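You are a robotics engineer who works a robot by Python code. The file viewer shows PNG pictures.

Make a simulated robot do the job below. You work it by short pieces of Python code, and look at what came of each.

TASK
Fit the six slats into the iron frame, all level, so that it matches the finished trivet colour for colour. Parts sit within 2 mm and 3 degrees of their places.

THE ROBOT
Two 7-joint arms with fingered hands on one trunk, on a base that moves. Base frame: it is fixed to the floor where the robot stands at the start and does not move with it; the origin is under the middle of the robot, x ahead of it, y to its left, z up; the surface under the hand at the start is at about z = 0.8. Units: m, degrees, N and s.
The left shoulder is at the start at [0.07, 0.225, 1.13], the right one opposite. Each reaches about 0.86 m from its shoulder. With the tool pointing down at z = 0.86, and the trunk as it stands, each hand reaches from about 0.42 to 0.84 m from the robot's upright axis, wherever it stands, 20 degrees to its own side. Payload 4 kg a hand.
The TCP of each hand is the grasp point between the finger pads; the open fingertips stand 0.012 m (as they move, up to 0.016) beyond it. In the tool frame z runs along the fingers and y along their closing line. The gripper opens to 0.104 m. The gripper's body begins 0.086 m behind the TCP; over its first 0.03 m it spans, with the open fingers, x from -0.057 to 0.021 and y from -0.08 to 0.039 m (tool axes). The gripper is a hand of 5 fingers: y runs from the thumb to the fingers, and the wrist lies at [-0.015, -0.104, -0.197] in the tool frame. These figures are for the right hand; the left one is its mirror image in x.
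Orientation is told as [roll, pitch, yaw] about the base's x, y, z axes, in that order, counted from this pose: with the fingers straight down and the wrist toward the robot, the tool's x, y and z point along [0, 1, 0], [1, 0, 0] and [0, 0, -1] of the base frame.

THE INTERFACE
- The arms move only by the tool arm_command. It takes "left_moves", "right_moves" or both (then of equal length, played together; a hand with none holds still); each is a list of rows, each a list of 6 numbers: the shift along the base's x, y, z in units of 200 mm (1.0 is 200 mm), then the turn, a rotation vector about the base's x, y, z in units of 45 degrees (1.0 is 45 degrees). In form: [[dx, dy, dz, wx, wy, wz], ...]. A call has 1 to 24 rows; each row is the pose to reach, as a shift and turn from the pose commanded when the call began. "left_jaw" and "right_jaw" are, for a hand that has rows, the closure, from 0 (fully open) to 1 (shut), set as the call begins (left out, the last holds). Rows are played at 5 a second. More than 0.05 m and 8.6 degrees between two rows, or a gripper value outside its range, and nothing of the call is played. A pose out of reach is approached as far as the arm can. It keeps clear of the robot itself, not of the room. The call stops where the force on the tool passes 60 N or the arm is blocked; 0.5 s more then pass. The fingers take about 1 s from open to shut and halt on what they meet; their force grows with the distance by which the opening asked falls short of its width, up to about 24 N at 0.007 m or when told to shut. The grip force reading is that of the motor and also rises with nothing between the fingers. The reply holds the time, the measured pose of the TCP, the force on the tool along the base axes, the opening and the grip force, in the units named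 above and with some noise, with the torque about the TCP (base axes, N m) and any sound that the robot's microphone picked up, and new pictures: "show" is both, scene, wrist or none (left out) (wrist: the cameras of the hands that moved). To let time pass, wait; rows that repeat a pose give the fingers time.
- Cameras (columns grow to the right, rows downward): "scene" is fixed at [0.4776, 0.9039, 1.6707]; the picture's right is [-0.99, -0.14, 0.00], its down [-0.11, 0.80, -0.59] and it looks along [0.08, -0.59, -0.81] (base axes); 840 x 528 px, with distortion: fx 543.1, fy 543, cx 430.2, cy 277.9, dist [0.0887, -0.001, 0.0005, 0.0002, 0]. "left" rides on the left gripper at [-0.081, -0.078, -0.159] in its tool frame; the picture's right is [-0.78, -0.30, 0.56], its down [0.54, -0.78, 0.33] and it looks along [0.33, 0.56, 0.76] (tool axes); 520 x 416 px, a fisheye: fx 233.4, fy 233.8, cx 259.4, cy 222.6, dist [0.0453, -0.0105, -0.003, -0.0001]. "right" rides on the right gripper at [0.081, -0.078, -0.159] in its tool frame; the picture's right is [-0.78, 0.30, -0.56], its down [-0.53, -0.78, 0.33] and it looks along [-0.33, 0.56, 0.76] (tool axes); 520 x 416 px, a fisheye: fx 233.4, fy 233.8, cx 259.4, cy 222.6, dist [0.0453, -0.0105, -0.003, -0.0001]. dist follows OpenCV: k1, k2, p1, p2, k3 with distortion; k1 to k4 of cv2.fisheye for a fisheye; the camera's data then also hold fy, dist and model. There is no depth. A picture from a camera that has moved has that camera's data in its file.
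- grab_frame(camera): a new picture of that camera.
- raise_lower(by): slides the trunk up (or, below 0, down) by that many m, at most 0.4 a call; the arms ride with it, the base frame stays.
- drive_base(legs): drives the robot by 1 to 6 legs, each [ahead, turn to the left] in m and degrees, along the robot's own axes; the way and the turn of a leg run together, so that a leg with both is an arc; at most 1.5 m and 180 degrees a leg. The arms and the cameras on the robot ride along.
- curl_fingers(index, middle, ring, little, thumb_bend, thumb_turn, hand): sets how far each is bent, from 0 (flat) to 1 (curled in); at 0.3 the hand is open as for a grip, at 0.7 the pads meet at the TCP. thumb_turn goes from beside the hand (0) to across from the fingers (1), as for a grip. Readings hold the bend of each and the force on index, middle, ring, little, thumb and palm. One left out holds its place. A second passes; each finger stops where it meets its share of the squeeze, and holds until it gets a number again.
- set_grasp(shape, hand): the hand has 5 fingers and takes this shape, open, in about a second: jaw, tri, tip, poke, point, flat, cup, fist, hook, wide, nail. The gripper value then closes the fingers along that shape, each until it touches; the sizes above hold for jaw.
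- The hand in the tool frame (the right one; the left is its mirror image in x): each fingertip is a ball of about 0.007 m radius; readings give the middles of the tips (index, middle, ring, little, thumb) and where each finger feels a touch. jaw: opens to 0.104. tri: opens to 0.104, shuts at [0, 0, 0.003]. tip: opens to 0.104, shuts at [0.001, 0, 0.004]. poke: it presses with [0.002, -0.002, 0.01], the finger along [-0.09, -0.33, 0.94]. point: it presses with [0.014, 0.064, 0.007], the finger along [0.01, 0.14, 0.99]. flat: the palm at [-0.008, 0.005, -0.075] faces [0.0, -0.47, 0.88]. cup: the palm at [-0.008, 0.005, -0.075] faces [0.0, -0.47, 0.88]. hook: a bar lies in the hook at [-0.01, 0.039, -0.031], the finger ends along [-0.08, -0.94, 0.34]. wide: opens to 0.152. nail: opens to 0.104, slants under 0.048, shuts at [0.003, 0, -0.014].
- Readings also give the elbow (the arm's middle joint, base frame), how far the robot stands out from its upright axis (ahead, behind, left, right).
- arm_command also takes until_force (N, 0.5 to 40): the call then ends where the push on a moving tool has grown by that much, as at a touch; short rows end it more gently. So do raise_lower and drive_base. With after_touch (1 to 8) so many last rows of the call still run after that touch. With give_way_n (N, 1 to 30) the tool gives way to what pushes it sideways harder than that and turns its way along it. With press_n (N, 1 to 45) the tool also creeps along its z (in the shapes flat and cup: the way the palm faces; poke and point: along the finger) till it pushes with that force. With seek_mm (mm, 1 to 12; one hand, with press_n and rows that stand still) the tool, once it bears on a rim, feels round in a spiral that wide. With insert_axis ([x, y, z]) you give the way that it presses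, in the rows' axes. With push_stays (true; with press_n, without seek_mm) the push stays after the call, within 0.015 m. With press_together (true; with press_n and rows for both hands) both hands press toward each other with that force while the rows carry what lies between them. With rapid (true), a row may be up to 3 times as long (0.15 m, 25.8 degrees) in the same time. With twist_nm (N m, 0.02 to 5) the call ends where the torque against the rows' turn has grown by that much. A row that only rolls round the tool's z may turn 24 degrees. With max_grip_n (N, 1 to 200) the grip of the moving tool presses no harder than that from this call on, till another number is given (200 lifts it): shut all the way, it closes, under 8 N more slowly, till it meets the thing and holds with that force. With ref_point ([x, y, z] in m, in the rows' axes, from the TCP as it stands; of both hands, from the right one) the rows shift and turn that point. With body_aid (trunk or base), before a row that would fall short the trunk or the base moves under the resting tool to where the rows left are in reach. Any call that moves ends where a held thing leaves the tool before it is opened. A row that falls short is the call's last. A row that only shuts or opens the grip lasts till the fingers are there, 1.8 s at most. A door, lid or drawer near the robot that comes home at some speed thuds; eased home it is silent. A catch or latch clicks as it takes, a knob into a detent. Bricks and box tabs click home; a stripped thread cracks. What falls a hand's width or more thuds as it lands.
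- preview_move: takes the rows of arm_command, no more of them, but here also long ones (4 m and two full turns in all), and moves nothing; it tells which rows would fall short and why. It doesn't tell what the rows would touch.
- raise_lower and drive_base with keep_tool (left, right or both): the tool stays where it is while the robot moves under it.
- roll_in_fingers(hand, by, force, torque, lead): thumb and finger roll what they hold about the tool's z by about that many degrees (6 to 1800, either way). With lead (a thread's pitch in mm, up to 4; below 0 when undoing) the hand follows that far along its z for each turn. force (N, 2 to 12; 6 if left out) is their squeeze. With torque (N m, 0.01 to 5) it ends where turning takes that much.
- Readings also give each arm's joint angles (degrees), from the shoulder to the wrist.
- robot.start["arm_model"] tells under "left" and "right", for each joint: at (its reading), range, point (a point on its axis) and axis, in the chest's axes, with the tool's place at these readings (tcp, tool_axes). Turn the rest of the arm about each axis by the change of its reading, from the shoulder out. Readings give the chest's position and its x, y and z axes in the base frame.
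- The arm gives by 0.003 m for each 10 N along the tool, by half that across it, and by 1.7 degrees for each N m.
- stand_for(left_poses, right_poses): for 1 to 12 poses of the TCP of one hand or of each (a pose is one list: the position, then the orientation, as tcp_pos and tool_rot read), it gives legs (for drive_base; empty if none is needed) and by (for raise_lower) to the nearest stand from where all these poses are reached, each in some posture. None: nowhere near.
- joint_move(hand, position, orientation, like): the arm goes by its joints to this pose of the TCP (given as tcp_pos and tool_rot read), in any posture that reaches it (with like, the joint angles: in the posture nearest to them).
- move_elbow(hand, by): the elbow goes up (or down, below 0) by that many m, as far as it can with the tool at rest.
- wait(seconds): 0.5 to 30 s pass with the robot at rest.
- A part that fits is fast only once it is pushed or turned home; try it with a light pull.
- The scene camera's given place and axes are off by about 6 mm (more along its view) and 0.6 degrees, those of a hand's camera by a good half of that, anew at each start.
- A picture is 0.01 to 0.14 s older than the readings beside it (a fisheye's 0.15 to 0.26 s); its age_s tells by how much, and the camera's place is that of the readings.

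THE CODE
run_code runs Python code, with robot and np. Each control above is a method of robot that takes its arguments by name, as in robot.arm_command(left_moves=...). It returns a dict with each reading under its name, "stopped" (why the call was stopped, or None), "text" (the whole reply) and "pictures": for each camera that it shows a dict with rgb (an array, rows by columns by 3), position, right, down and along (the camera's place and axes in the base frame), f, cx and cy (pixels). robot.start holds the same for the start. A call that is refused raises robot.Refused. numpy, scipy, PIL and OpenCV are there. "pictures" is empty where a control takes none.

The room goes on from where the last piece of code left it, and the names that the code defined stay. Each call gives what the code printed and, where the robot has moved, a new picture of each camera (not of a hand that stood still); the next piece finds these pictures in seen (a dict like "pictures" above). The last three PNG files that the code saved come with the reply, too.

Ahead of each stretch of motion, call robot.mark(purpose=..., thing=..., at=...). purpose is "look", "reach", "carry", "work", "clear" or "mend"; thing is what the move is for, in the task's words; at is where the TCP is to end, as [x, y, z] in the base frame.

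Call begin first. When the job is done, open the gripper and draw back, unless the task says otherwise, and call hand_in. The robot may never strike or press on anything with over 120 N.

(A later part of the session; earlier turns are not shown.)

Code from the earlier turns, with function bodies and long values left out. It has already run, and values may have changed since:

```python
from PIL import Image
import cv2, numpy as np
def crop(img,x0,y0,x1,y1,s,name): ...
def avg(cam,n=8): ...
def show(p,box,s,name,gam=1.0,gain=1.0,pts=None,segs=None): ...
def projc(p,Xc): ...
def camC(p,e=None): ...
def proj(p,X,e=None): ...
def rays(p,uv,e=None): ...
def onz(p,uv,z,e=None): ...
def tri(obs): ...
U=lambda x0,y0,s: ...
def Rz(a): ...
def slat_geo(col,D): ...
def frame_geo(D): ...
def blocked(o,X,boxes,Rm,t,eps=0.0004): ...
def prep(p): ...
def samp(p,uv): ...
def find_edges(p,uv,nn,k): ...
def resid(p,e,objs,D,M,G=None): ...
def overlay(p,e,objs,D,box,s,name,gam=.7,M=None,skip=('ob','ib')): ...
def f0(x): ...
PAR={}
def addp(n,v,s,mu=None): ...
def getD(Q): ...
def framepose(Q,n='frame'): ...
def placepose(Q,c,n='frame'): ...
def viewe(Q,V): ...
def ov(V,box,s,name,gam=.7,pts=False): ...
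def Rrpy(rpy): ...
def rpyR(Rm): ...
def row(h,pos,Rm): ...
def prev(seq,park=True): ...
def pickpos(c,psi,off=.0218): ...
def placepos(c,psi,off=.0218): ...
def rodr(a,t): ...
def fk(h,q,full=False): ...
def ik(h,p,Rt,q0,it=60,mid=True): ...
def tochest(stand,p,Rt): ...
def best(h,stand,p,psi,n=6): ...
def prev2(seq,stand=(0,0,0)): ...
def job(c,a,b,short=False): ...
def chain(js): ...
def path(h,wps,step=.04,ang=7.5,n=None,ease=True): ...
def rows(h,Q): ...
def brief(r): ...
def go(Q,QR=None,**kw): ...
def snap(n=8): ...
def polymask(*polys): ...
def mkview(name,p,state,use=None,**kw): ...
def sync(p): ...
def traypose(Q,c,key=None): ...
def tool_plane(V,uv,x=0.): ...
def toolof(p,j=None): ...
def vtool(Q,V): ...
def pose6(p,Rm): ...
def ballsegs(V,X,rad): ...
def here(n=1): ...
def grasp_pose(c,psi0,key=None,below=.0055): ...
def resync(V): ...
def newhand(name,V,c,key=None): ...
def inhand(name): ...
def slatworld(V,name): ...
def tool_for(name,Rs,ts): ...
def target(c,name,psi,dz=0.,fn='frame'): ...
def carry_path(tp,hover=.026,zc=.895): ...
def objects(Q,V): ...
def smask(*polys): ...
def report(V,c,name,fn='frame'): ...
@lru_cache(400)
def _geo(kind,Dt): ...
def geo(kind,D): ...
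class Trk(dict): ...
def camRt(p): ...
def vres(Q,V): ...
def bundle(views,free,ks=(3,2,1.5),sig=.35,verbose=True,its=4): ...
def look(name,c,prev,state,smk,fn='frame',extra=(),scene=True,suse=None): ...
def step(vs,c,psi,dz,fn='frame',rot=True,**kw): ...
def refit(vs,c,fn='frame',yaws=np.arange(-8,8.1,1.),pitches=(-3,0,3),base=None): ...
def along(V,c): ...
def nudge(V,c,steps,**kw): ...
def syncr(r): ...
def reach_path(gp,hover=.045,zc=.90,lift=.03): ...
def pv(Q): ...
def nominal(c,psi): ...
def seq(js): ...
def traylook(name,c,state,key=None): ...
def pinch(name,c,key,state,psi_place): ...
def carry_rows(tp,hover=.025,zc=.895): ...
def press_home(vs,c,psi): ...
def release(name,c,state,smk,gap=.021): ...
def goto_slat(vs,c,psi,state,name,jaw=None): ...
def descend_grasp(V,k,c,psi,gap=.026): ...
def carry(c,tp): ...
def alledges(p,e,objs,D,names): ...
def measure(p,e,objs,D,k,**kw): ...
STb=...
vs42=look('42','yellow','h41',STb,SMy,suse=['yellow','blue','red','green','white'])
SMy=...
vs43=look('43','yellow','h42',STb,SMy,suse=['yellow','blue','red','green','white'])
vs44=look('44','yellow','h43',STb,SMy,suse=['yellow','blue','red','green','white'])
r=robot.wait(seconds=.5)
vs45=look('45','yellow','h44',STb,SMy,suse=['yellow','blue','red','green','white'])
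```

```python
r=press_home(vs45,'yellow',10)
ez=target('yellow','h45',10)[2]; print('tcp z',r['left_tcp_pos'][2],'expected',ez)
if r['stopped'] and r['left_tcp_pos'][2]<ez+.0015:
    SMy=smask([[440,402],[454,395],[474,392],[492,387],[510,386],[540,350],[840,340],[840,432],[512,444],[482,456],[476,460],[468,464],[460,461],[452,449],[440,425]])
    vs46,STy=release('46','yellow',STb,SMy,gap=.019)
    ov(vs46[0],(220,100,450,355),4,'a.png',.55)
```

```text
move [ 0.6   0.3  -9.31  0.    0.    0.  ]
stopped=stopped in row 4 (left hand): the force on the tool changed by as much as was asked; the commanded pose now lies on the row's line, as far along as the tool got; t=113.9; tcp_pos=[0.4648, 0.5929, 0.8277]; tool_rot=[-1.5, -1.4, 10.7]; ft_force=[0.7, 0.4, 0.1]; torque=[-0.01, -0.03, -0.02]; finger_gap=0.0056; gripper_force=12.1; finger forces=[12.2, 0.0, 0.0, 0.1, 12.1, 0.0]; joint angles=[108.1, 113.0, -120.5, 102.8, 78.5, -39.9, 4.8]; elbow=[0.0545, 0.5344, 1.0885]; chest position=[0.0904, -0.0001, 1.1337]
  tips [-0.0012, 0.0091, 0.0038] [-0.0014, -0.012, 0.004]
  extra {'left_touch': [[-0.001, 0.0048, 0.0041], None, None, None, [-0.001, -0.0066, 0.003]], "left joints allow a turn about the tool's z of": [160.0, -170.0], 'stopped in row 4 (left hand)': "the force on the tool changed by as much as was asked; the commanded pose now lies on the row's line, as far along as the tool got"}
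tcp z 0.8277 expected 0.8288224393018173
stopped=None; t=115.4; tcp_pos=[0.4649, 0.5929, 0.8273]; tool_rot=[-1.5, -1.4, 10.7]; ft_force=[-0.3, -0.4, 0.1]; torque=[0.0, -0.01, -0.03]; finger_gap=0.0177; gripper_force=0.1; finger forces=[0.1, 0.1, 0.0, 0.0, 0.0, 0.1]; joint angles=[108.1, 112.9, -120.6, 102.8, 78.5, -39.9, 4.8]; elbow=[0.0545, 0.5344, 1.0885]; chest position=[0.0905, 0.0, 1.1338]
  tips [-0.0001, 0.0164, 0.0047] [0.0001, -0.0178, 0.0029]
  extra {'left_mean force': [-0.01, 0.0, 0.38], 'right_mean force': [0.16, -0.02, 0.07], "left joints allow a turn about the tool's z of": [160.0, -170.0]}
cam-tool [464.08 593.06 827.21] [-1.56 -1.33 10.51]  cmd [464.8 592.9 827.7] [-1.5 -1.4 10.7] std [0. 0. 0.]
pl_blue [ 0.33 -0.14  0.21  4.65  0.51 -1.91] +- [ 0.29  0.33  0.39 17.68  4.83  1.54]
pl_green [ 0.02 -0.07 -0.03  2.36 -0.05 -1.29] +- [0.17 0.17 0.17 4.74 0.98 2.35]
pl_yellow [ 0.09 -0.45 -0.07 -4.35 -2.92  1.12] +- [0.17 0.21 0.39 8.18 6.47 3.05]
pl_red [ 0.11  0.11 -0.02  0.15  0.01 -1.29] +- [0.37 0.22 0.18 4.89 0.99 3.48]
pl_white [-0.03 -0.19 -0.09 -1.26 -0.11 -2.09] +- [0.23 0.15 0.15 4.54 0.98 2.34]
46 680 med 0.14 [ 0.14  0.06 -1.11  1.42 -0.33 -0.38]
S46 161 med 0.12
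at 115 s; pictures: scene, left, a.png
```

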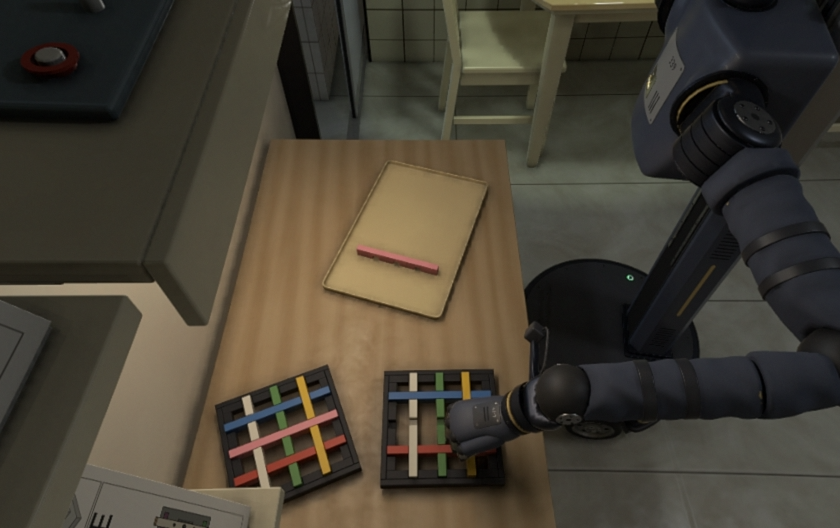

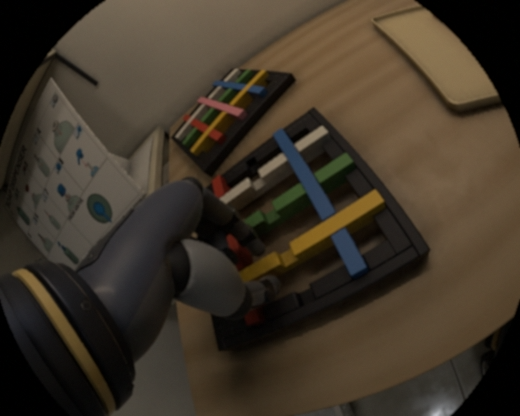

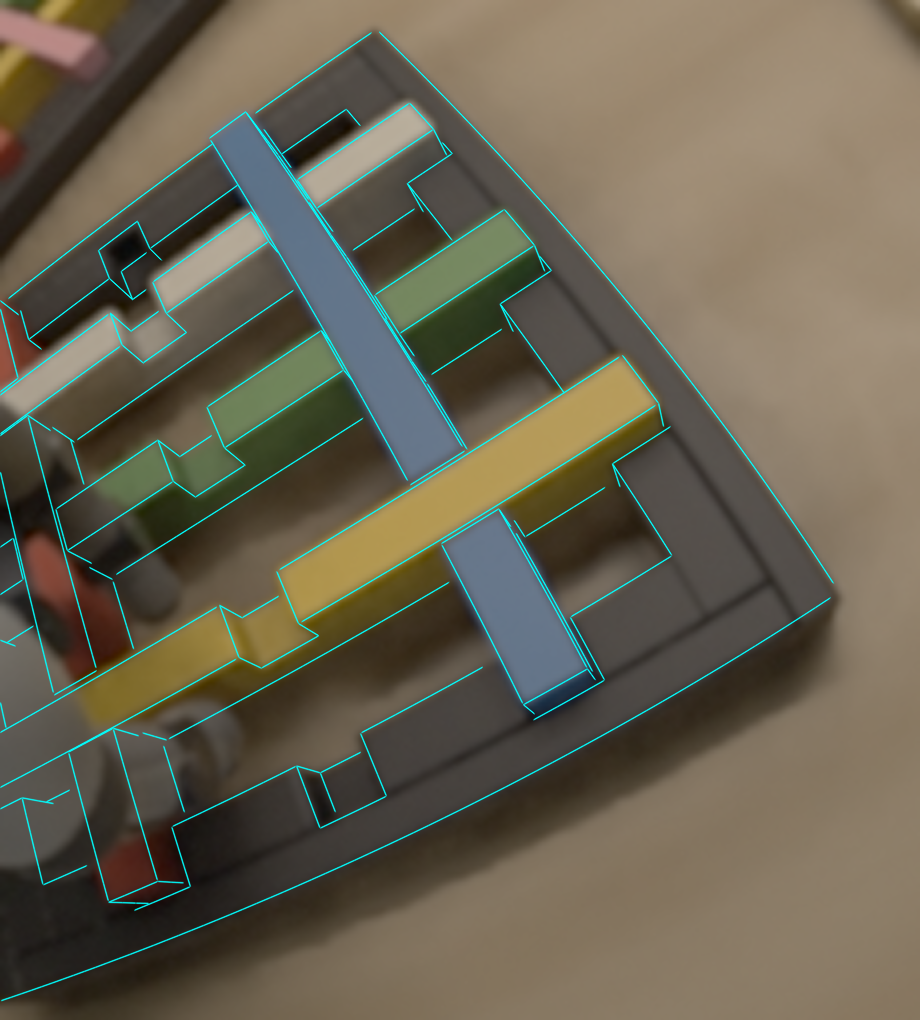

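```python
V,k=goto_slat(vs46,'pink',81,STy,'47')
print(k, PAR[k])
ov(V,(200,110,480,416),3.5,'a.png',.55)
```

```text
13 every row is in reach
stopped=None; t=118.5; tcp_pos=[0.6199, 0.2692, 0.8519]; tool_rot=[-0.2, -4.3, 81.6]; ft_force=[-0.4, 0.0, 0.3]; torque=[0.01, 0.02, 0.0]; finger_gap=0.0177; gripper_force=0.0; finger forces=[0.1, 0.0, 0.0, 0.1, 0.0, 0.0]; joint angles=[93.6, 36.2, -111.2, 99.5, 66.2, -104.9, 145.4]; elbow=[0.4369, 0.4072, 1.1442]; chest position=[0.0881, 0.0007, 1.1329]
  tips [-0.0001, 0.0164, 0.0047] [0.0001, -0.0178, 0.0029]
  extra {"left joints allow a turn about the tool's z of": [120.0, -40.0]}
stopped=None; t=119.0; tcp_pos=[0.6201, 0.2692, 0.8525]; tool_rot=[-0.3, -4.4, 81.6]; ft_force=[-0.3, 0.4, -0.4]; torque=[-0.02, 0.01, 0.03]; finger_gap=0.0177; gripper_force=0.1; finger forces=[0.0, 0.0, 0.1, 0.0, 0.1, 0.1]; joint angles=[93.6, 36.2, -111.2, 99.6, 66.2, -104.9, 145.5]; elbow=[0.4386, 0.4047, 1.143]; chest position=[0.0882, 0.0006, 1.1329]
  tips [-0.0001, 0.0164, 0.0047] [0.0001, -0.0178, 0.0029]
  extra {'left_mean force': [0.03, 0.23, 0.07], 'right_mean force': [0.3, -0.18, -0.14]}
cam-tool [620.87 269.1  852.48] [-0.36 -4.23 81.41]  cmd [621.06 267.26 852.7 ] [ 0.   -4.   81.32] std [0. 0. 0.]
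t47 [ 642.42  263.17 -153.06] +- [1.13 1.15 3.24]
47 135 med 0.06 [-0.11 -0.08 -0.12  0.29 -0.2  -0.12]
shift [ 0.01 -0.33 -0.09]
t47 [ 0.6424  0.2632 -0.1531]
at 119 s; pictures: scene, left, a.png
```

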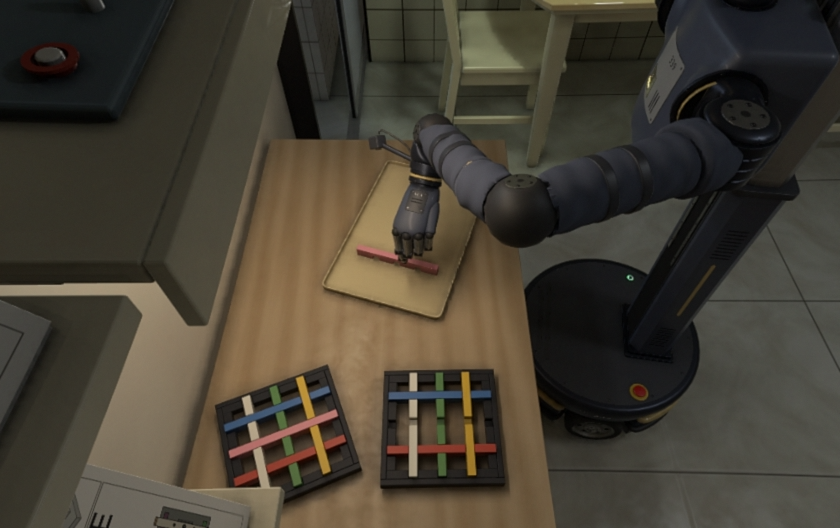

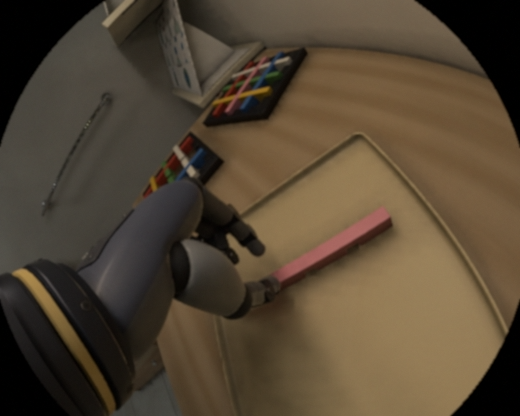

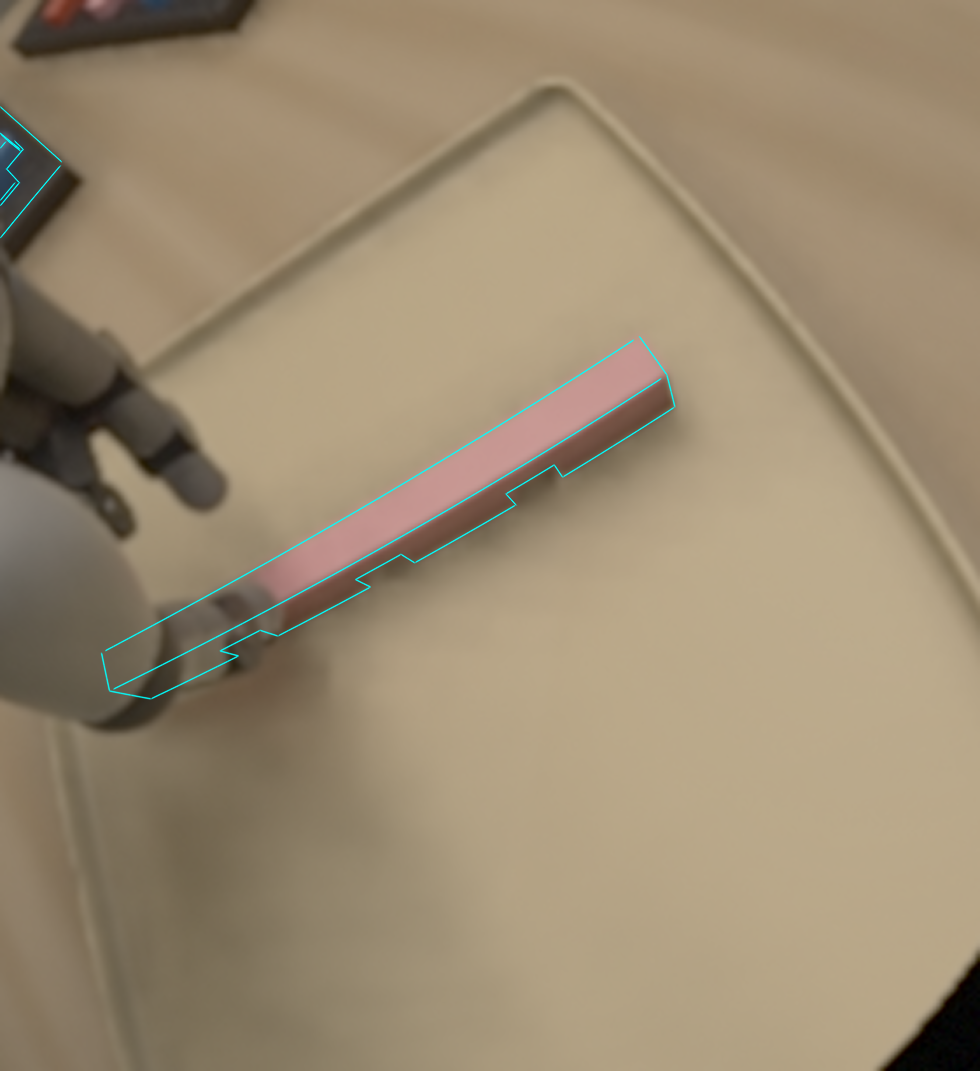

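```python
r=descend_grasp(V,k,'pink',81)
p=snap(); show(p,(200,180,420,360),4,'a.png',gam=.55)
```

```text
move [  0.2   -2.2  -25.99   0.35   0.25  -0.18]
stopped=None; t=120.4; tcp_pos=[0.621, 0.2671, 0.8256]; tool_rot=[0.3, -4.1, 81.1]; ft_force=[0.4, -0.3, 0.0]; torque=[0.02, 0.01, 0.0]; finger_gap=0.0226; gripper_force=0.1; finger forces=[0.0, 0.0, 0.1, 0.0, 0.0, 0.0]; joint angles=[90.6, 35.2, -111.8, 97.5, 64.3, -102.8, 145.5]; elbow=[0.4432, 0.3991, 1.1315]; chest position=[0.0884, 0.0006, 1.1329]
  tips [0.0002, 0.0206, 0.0053] [-0.0001, -0.0204, 0.0028]
  extra {"left joints allow a turn about the tool's z of": [110.0, -40.0]}
cam-tool [623.16 267.9  826.72] [ 0.31 -4.17 80.92]  cmd [621.08 266.97 826.7 ] [-0.   -4.   81.23] std [0. 0. 0.]
at 120 s; pictures: scene, left, a.png
```

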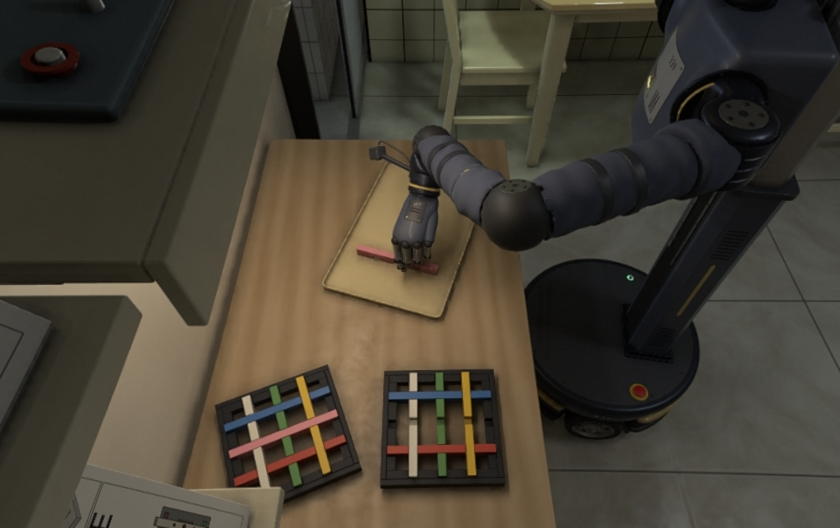

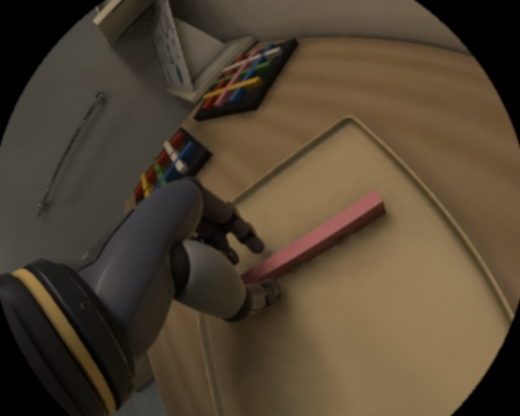

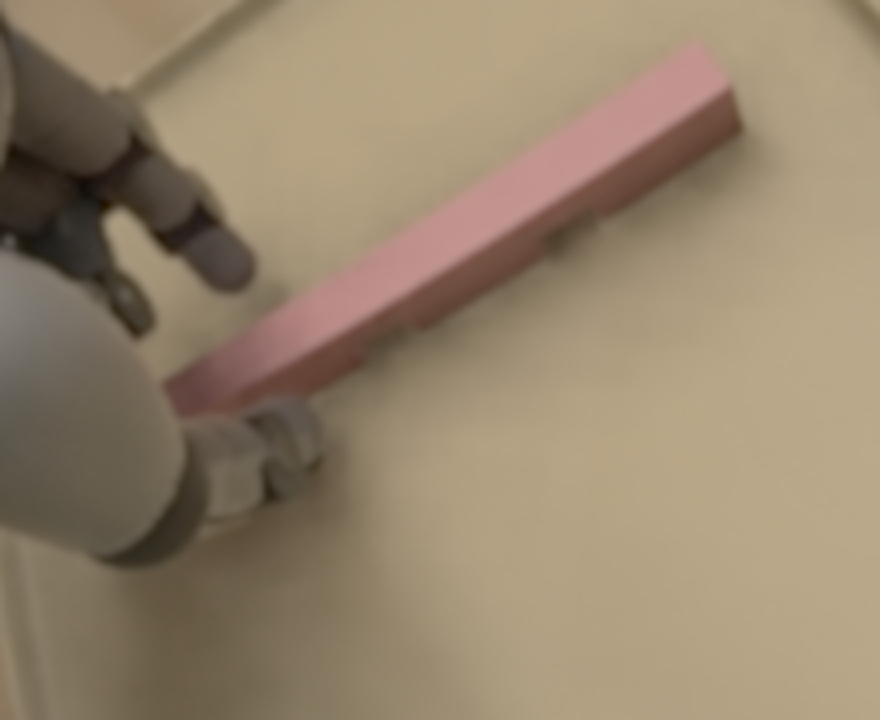

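```python
Vp,tp=pinch('48','pink',k,STy,100)
ov(Vp,(200,110,480,416),3.5,'a.png',.55)
```

```text
stopped=None; t=121.5; tcp_pos=[0.621, 0.2671, 0.8256]; tool_rot=[0.2, -4.1, 81.1]; ft_force=[-0.2, 0.2, -0.5]; torque=[0.01, 0.01, -0.03]; finger_gap=0.0048; gripper_force=11.5; finger forces=[10.3, 0.0, 0.0, 0.1, 10.4, 0.1]; joint angles=[90.6, 35.2, -111.8, 97.6, 64.3, -102.8, 145.5]; elbow=[0.4368, 0.4009, 1.1287]; chest position=[0.0885, 0.0005, 1.1329]
  tips [-0.0018, 0.008, 0.0055] [-0.0003, -0.0131, 0.0037]
  extra {'left_mean force': [0.01, 0.13, 0.11], 'left_touch': [[-0.0025, 0.0046, 0.0041], None, None, None, [-0.0012, -0.0076, 0.0019]], 'right_mean force': [-0.03, 0.24, 0.11], "left joints allow a turn about the tool's z of": [110.0, -40.0]}
cam-tool [623.14 267.87 826.77] [ 0.29 -4.15 80.91]  cmd [621.08 266.97 826.7 ] [-0.   -4.   81.23] std [0. 0. 0.]
h48 [-20.51  -3.26  18.16   3.2    7.46  14.55] +- [ 0.29  0.5   1.16  6.83 22.    9.82]
48 145 med 0.07 [-0.  0.  0. -0.  0. -0.]
slat [0.643  0.2627 0.8083] [-0.1884  0.4862 -9.5699] tray [0.6424 0.2632 0.8091] -8.769713297447383
place [  0.489    0.577    0.831   -0.2     -4.3321 100.7773]
at 122 s; pictures: scene, left, a.png
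```

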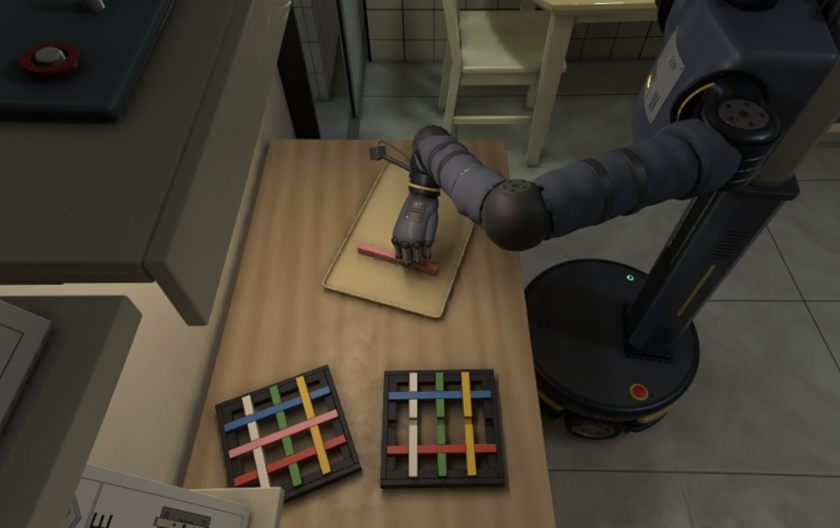

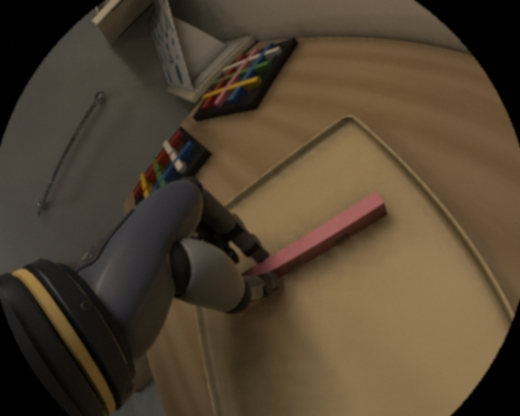

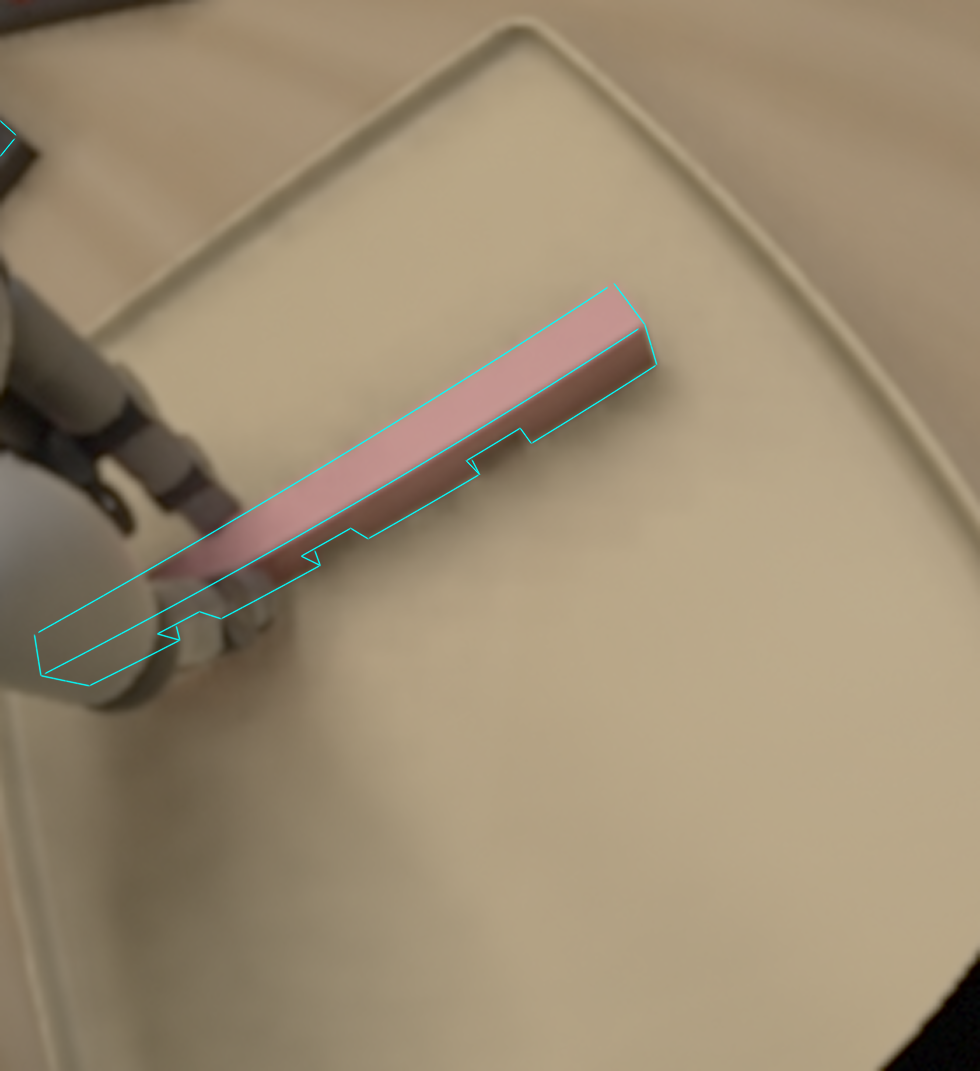

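```python
tp[3]=-1.1
r=carry('pink',tp)
Sp=avg('scene',8); show(Sp,(370,355,520,500),6,'b.png',gam=.55)
```

```text
13 every row is in reach
stopped=None; t=124.7; tcp_pos=[0.4871, 0.5751, 0.8534]; tool_rot=[-1.2, -4.2, 100.9]; ft_force=[-0.3, -0.3, -0.2]; torque=[-0.03, 0.0, -0.02]; finger_gap=0.0031; gripper_force=11.8; finger forces=[11.9, 0.0, 0.0, 0.0, 11.9, 0.1]; joint angles=[97.9, 84.6, -114.9, 106.9, 51.6, -97.0, 127.1]; elbow=[0.2085, 0.5529, 1.1326]; chest position=[0.0888, 0.0002, 1.1342]
  tips [-0.0011, 0.0093, 0.0049] [-0.0009, -0.0112, 0.0026]
  extra {'left_touch': [[-0.0009, 0.0047, 0.0047], None, None, None, [-0.0011, -0.007, 0.0028]], "left joints allow a turn about the tool's z of": [270.0, -60.0]}
stopped=None; t=125.2; tcp_pos=[0.4873, 0.5748, 0.8536]; tool_rot=[-1.2, -4.2, 100.9]; ft_force=[0.1, 0.5, 0.5]; torque=[-0.02, 0.02, 0.01]; finger_gap=0.0031; gripper_force=12.2; finger forces=[11.9, 0.1, 0.0, 0.0, 11.9, 0.0]; joint angles=[97.9, 84.6, -114.9, 107.0, 51.5, -97.1, 127.2]; elbow=[0.2085, 0.5529, 1.1326]; chest position=[0.0887, 0.0003, 1.1342]
  tips [-0.0011, 0.0093, 0.0049] [-0.0009, -0.0112, 0.0026]
  extra {'left_mean force': [0.11, 0.27, -0.33], 'left_touch': [[-0.0016, 0.0048, 0.0041], None, None, None, [-0.0003, -0.0077, 0.0031]], 'right_mean force': [0.12, 0.08, -0.03]}
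at 125 s; pictures: scene, left, b.png
```

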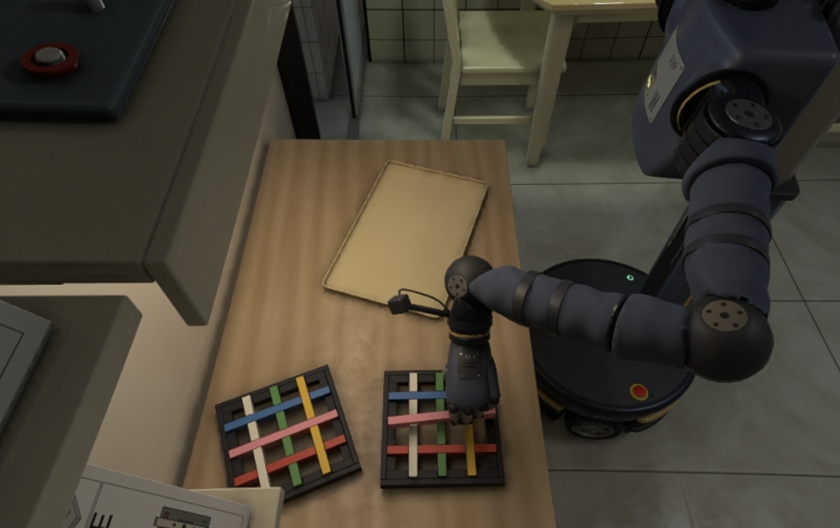

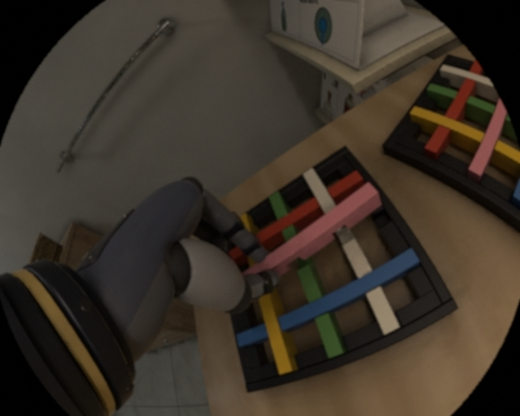

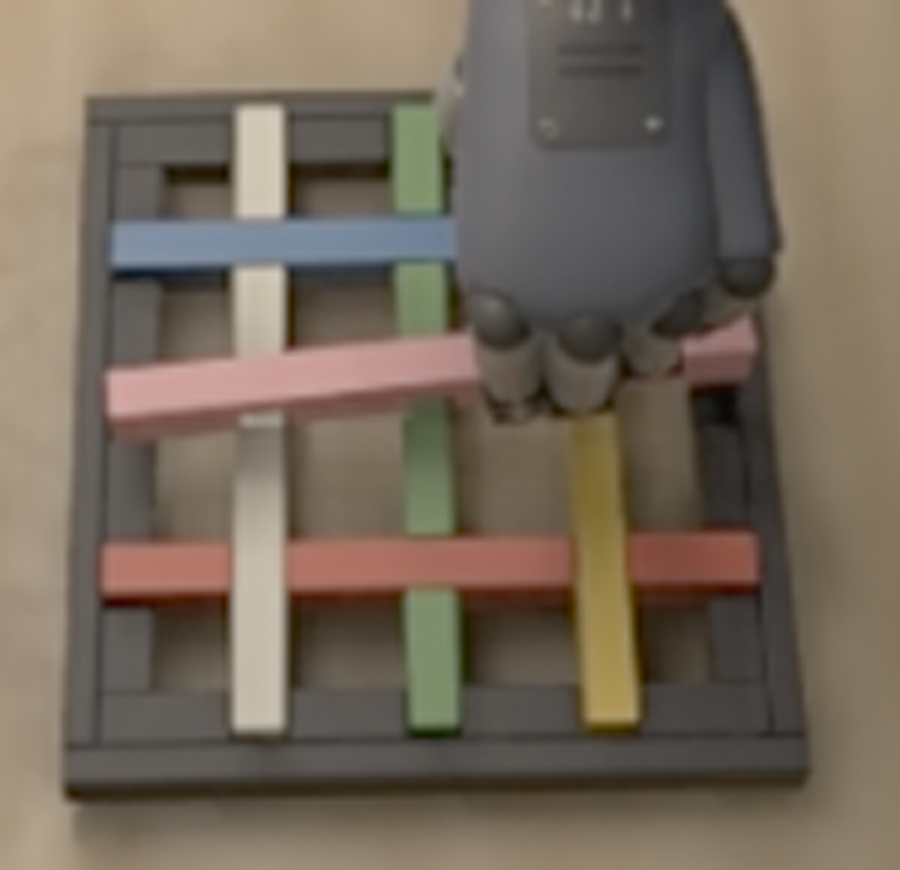

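```python
SMp=smask([[440,340],[440,385],[444,410],[447,430],[476,430],[484,420],[485,410],[501,408],[503,385],[498,340]])
vs=look('49','pink','h48',STy,SMp,suse=['pink','yellow','blue','red','green','white'])
refit(vs,'pink',yaws=np.arange(-8,8.1,1.),pitches=(-2,0,2),base='h48')
ov(vs[0],(220,115,490,416),4,'a.png',.55); ov(vs[1],(370,355,520,500),6,'b.png',.55)
```

```text
cam-tool [487.33 574.71 855.38] [ -1.41  -4.13 100.83]  cmd [489.03 576.98 856.04] [ -1.1   -4.33 100.78] std [0. 0. 0.]
h49 [-19.94  -1.08  16.97   3.97  24.58  27.07] +- [ 0.29  0.36  0.41 18.51  9.58  4.21]
49 832 med 0.15 [ 0.4  -0.57  0.7  -2.78 -3.36  1.04]
S49 196 med 0.16 
slat in place axes: mid [-2.79  0.57 25.76] ends [array([-86.31,   2.56,  26.52]), array([80.73, -1.42, 25.  ])] rot [-0.47  0.52 -1.36]
(np.float64(196.9210815111858), np.float64(-5.0), 0)
h49 [-21.21  -1.05  16.84   6.52  20.5    0.12] +- [0.18 0.15 0.23 6.39 4.59 2.22]
49 921 med 0.14 [ 0.39 -0.57  0.71 -2.82 -3.38  0.92]
S49 210 med 0.12 
slat in place axes: mid [-1.53  0.61 25.91] ends [array([-84.75,  -6.9 ,  25.7 ]), array([81.68,  8.12, 26.13])] rot [-0.64 -0.15  5.16]
at 125 s; pictures: a.png, b.png
```

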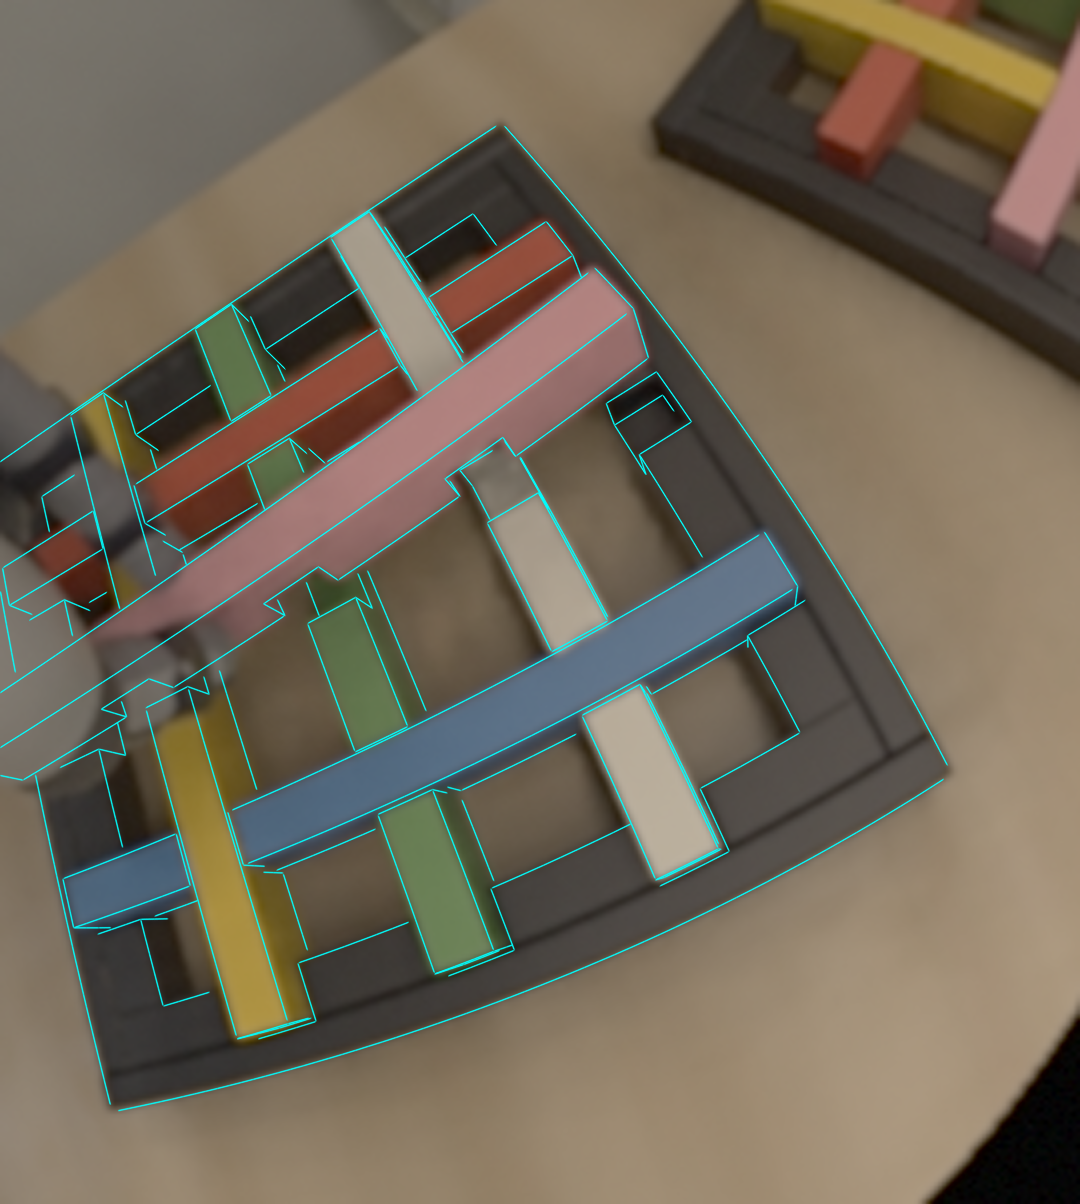

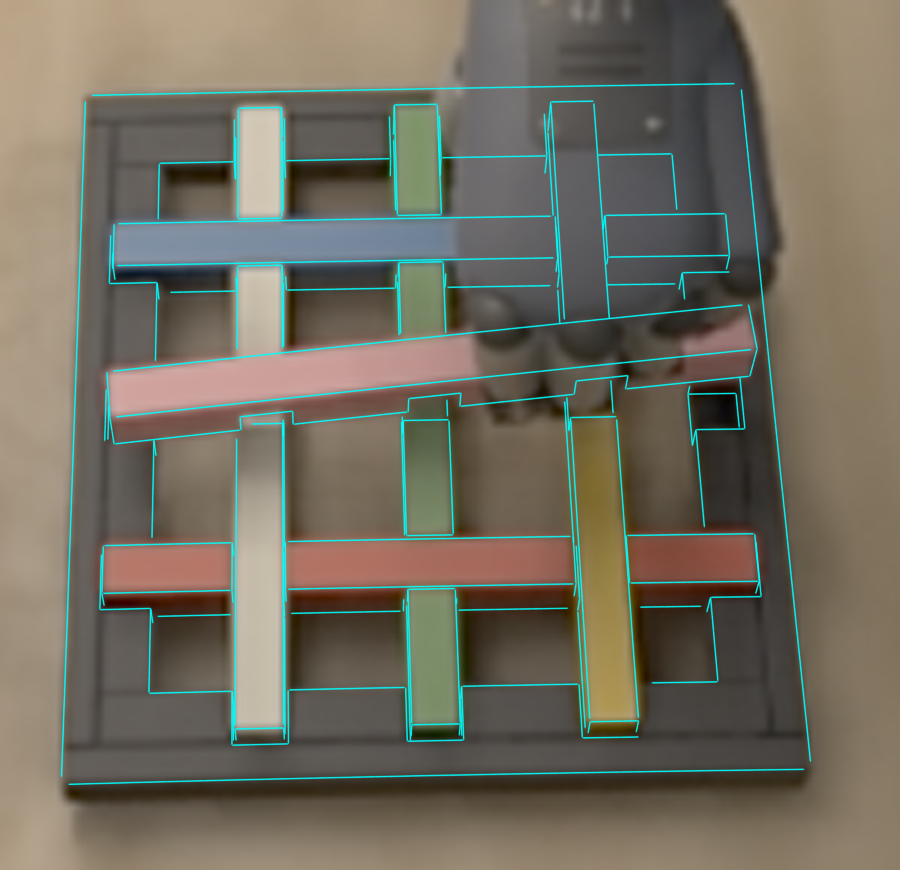

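```python
r=step(vs,'pink',100,.0208,prof=((.6,.3),(1,.7),(1,1)))
r=robot.wait(seconds=.5); brief(r)
SMp=smask([[438,340],[438,385],[442,410],[446,432],[478,432],[486,420],[486,412],[503,410],[505,385],[500,340]])
SU=['pink','yellow','blue','red','green','white']
vs=look('50','pink','h49',STy,SMp,suse=SU)
ov(vs[0],(220,115,490,416),4,'a.png',.55); ov(vs[1],(370,355,520,500),6,'b.png',.55)
```

```text
move [ 1.4   1.42 -5.04  0.2  -0.62 -5.17]
stopped=None; t=126.2; tcp_pos=[0.4887, 0.578, 0.8495]; tool_rot=[-1.0, -4.7, 95.7]; ft_force=[0.0, -0.4, 0.6]; torque=[0.0, 0.01, -0.01]; finger_gap=0.003; gripper_force=12.1; finger forces=[10.2, 0.1, 0.0, 0.0, 10.2, 0.0]; joint angles=[97.2, 85.8, -115.1, 108.0, 48.6, -94.1, 123.3]; elbow=[0.2037, 0.5533, 1.1307]; chest position=[0.0887, 0.0003, 1.1342]
  tips [-0.0084, 0.0066, 0.0045] [0.0045, -0.0109, 0.0016]
  extra {'left_touch': [[-0.0062, 0.0027, 0.0048], None, None, None, [0.0005, -0.0068, 0.0029]], "left joints allow a turn about the tool's z of": [260.0, -70.0]}
stopped=None; t=126.7; tcp_pos=[0.4888, 0.578, 0.8493]; tool_rot=[-1.0, -4.7, 95.7]; ft_force=[0.3, 0.0, -0.6]; torque=[-0.01, -0.02, 0.01]; finger_gap=0.0034; gripper_force=12.0; finger forces=[15.9, 0.0, 0.0, 0.1, 15.9, 0.0]; joint angles=[97.2, 85.8, -115.1, 108.0, 48.6, -94.1, 123.3]; elbow=[0.2037, 0.5533, 1.1307]; chest position=[0.0887, 0.0003, 1.1342]
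  tips [-0.0032, 0.0067, 0.004] [0.0041, -0.0118, 0.0025]
  extra {'left_mean force': [-0.23, -0.02, -0.2], 'left_touch': [[-0.0011, 0.0038, 0.0035], None, None, None, [0.0027, -0.0076, 0.0031]], 'right_mean force': [0.24, 0.02, 0.26]}
cam-tool [489.88 577.16 851.41] [-1.   -4.62 95.62]  cmd [488.24 576.51 850.06] [-1.   -4.71 95.77] std [0. 0. 0.]
h50 [-21.38  -1.33  16.75 -38.16   0.22  -7.23] +- [ 0.39  0.4   0.34 17.74  8.41  4.27]
50 811 med 0.15 [-0.33  0.32  1.39 -2.16 -2.1   0.33]
S50 198 med 0.15 
slat in place axes: mid [ 0.49  0.56 21.34] ends [array([-83.06,  -0.02,  21.25]), array([84.03,  1.14, 21.43])] rot [ 2.05 -0.06  0.4 ]
at 127 s; pictures: scene, left, a.png, b.png
```

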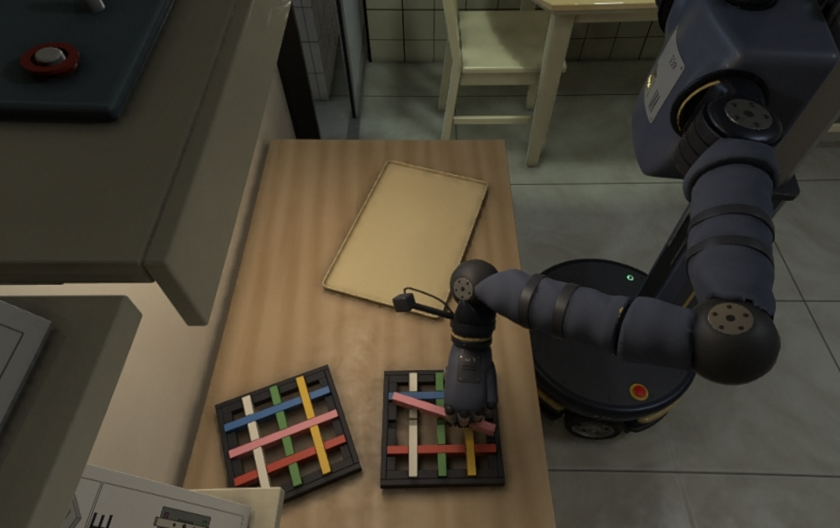

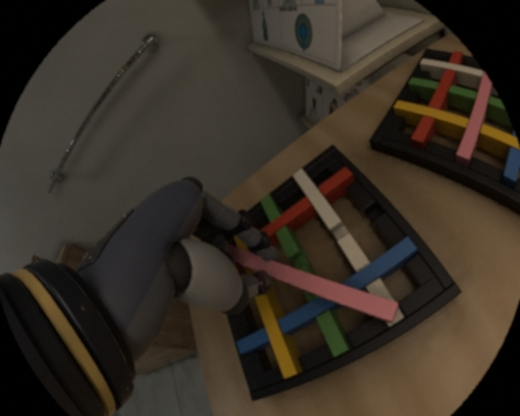

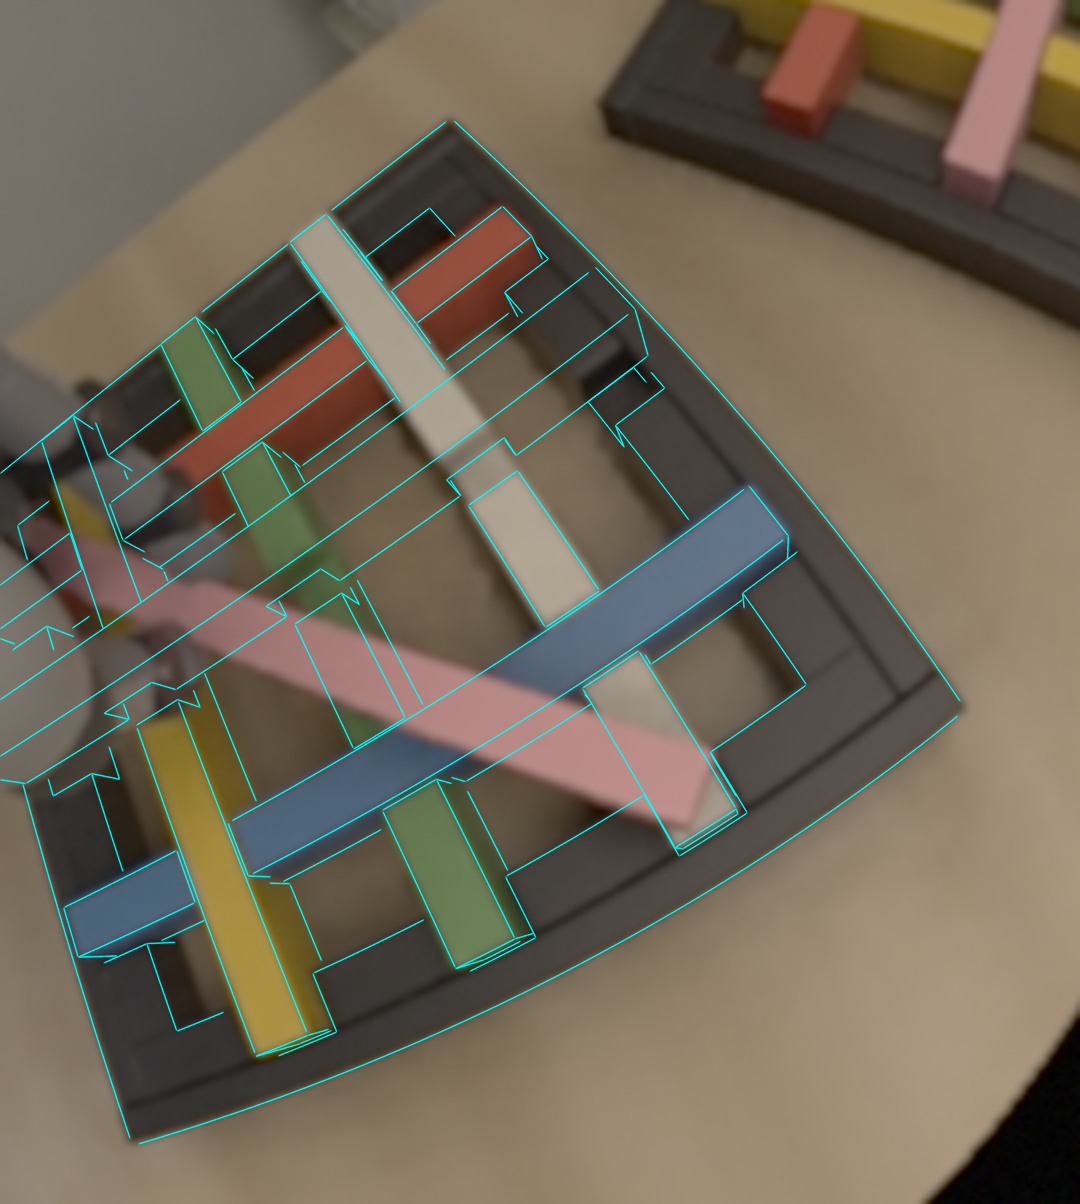

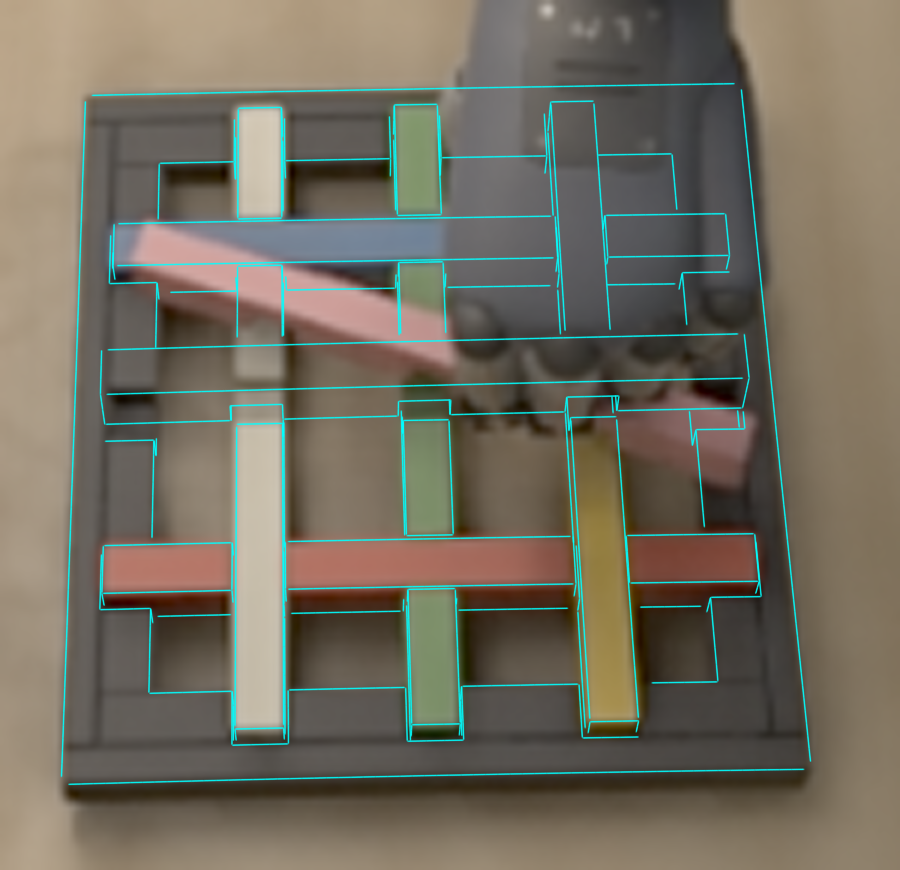

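```python
ims=[]
for i in range(3):
    a=robot.grab_frame(camera='scene'); b=robot.grab_frame(camera='left')
    pa=a['pictures']['scene'] if 'pictures' in a else a; pb=b['pictures']['left'] if 'pictures' in b else b
    print({k:v for k,v in a.items() if k not in('pictures','rgb')} if i==0 else a.get('text'))
    ims.append(np.hstack([cv2.resize(pa['rgb'][355:500,370:520],(450,435),interpolation=cv2.INTER_CUBIC),cv2.resize(pb['rgb'][120:410,190:490],(450,435),interpolation=cv2.INTER_CUBIC)]))
im=np.vstack(ims); Image.fromarray((255*(im/255.)**.55).astype('uint8')).save('a.png')
```

```text
{'stopped': None, 'text': 'taken', 'taken': ''}
taken
taken
at 127 s; pictures: a.png
```

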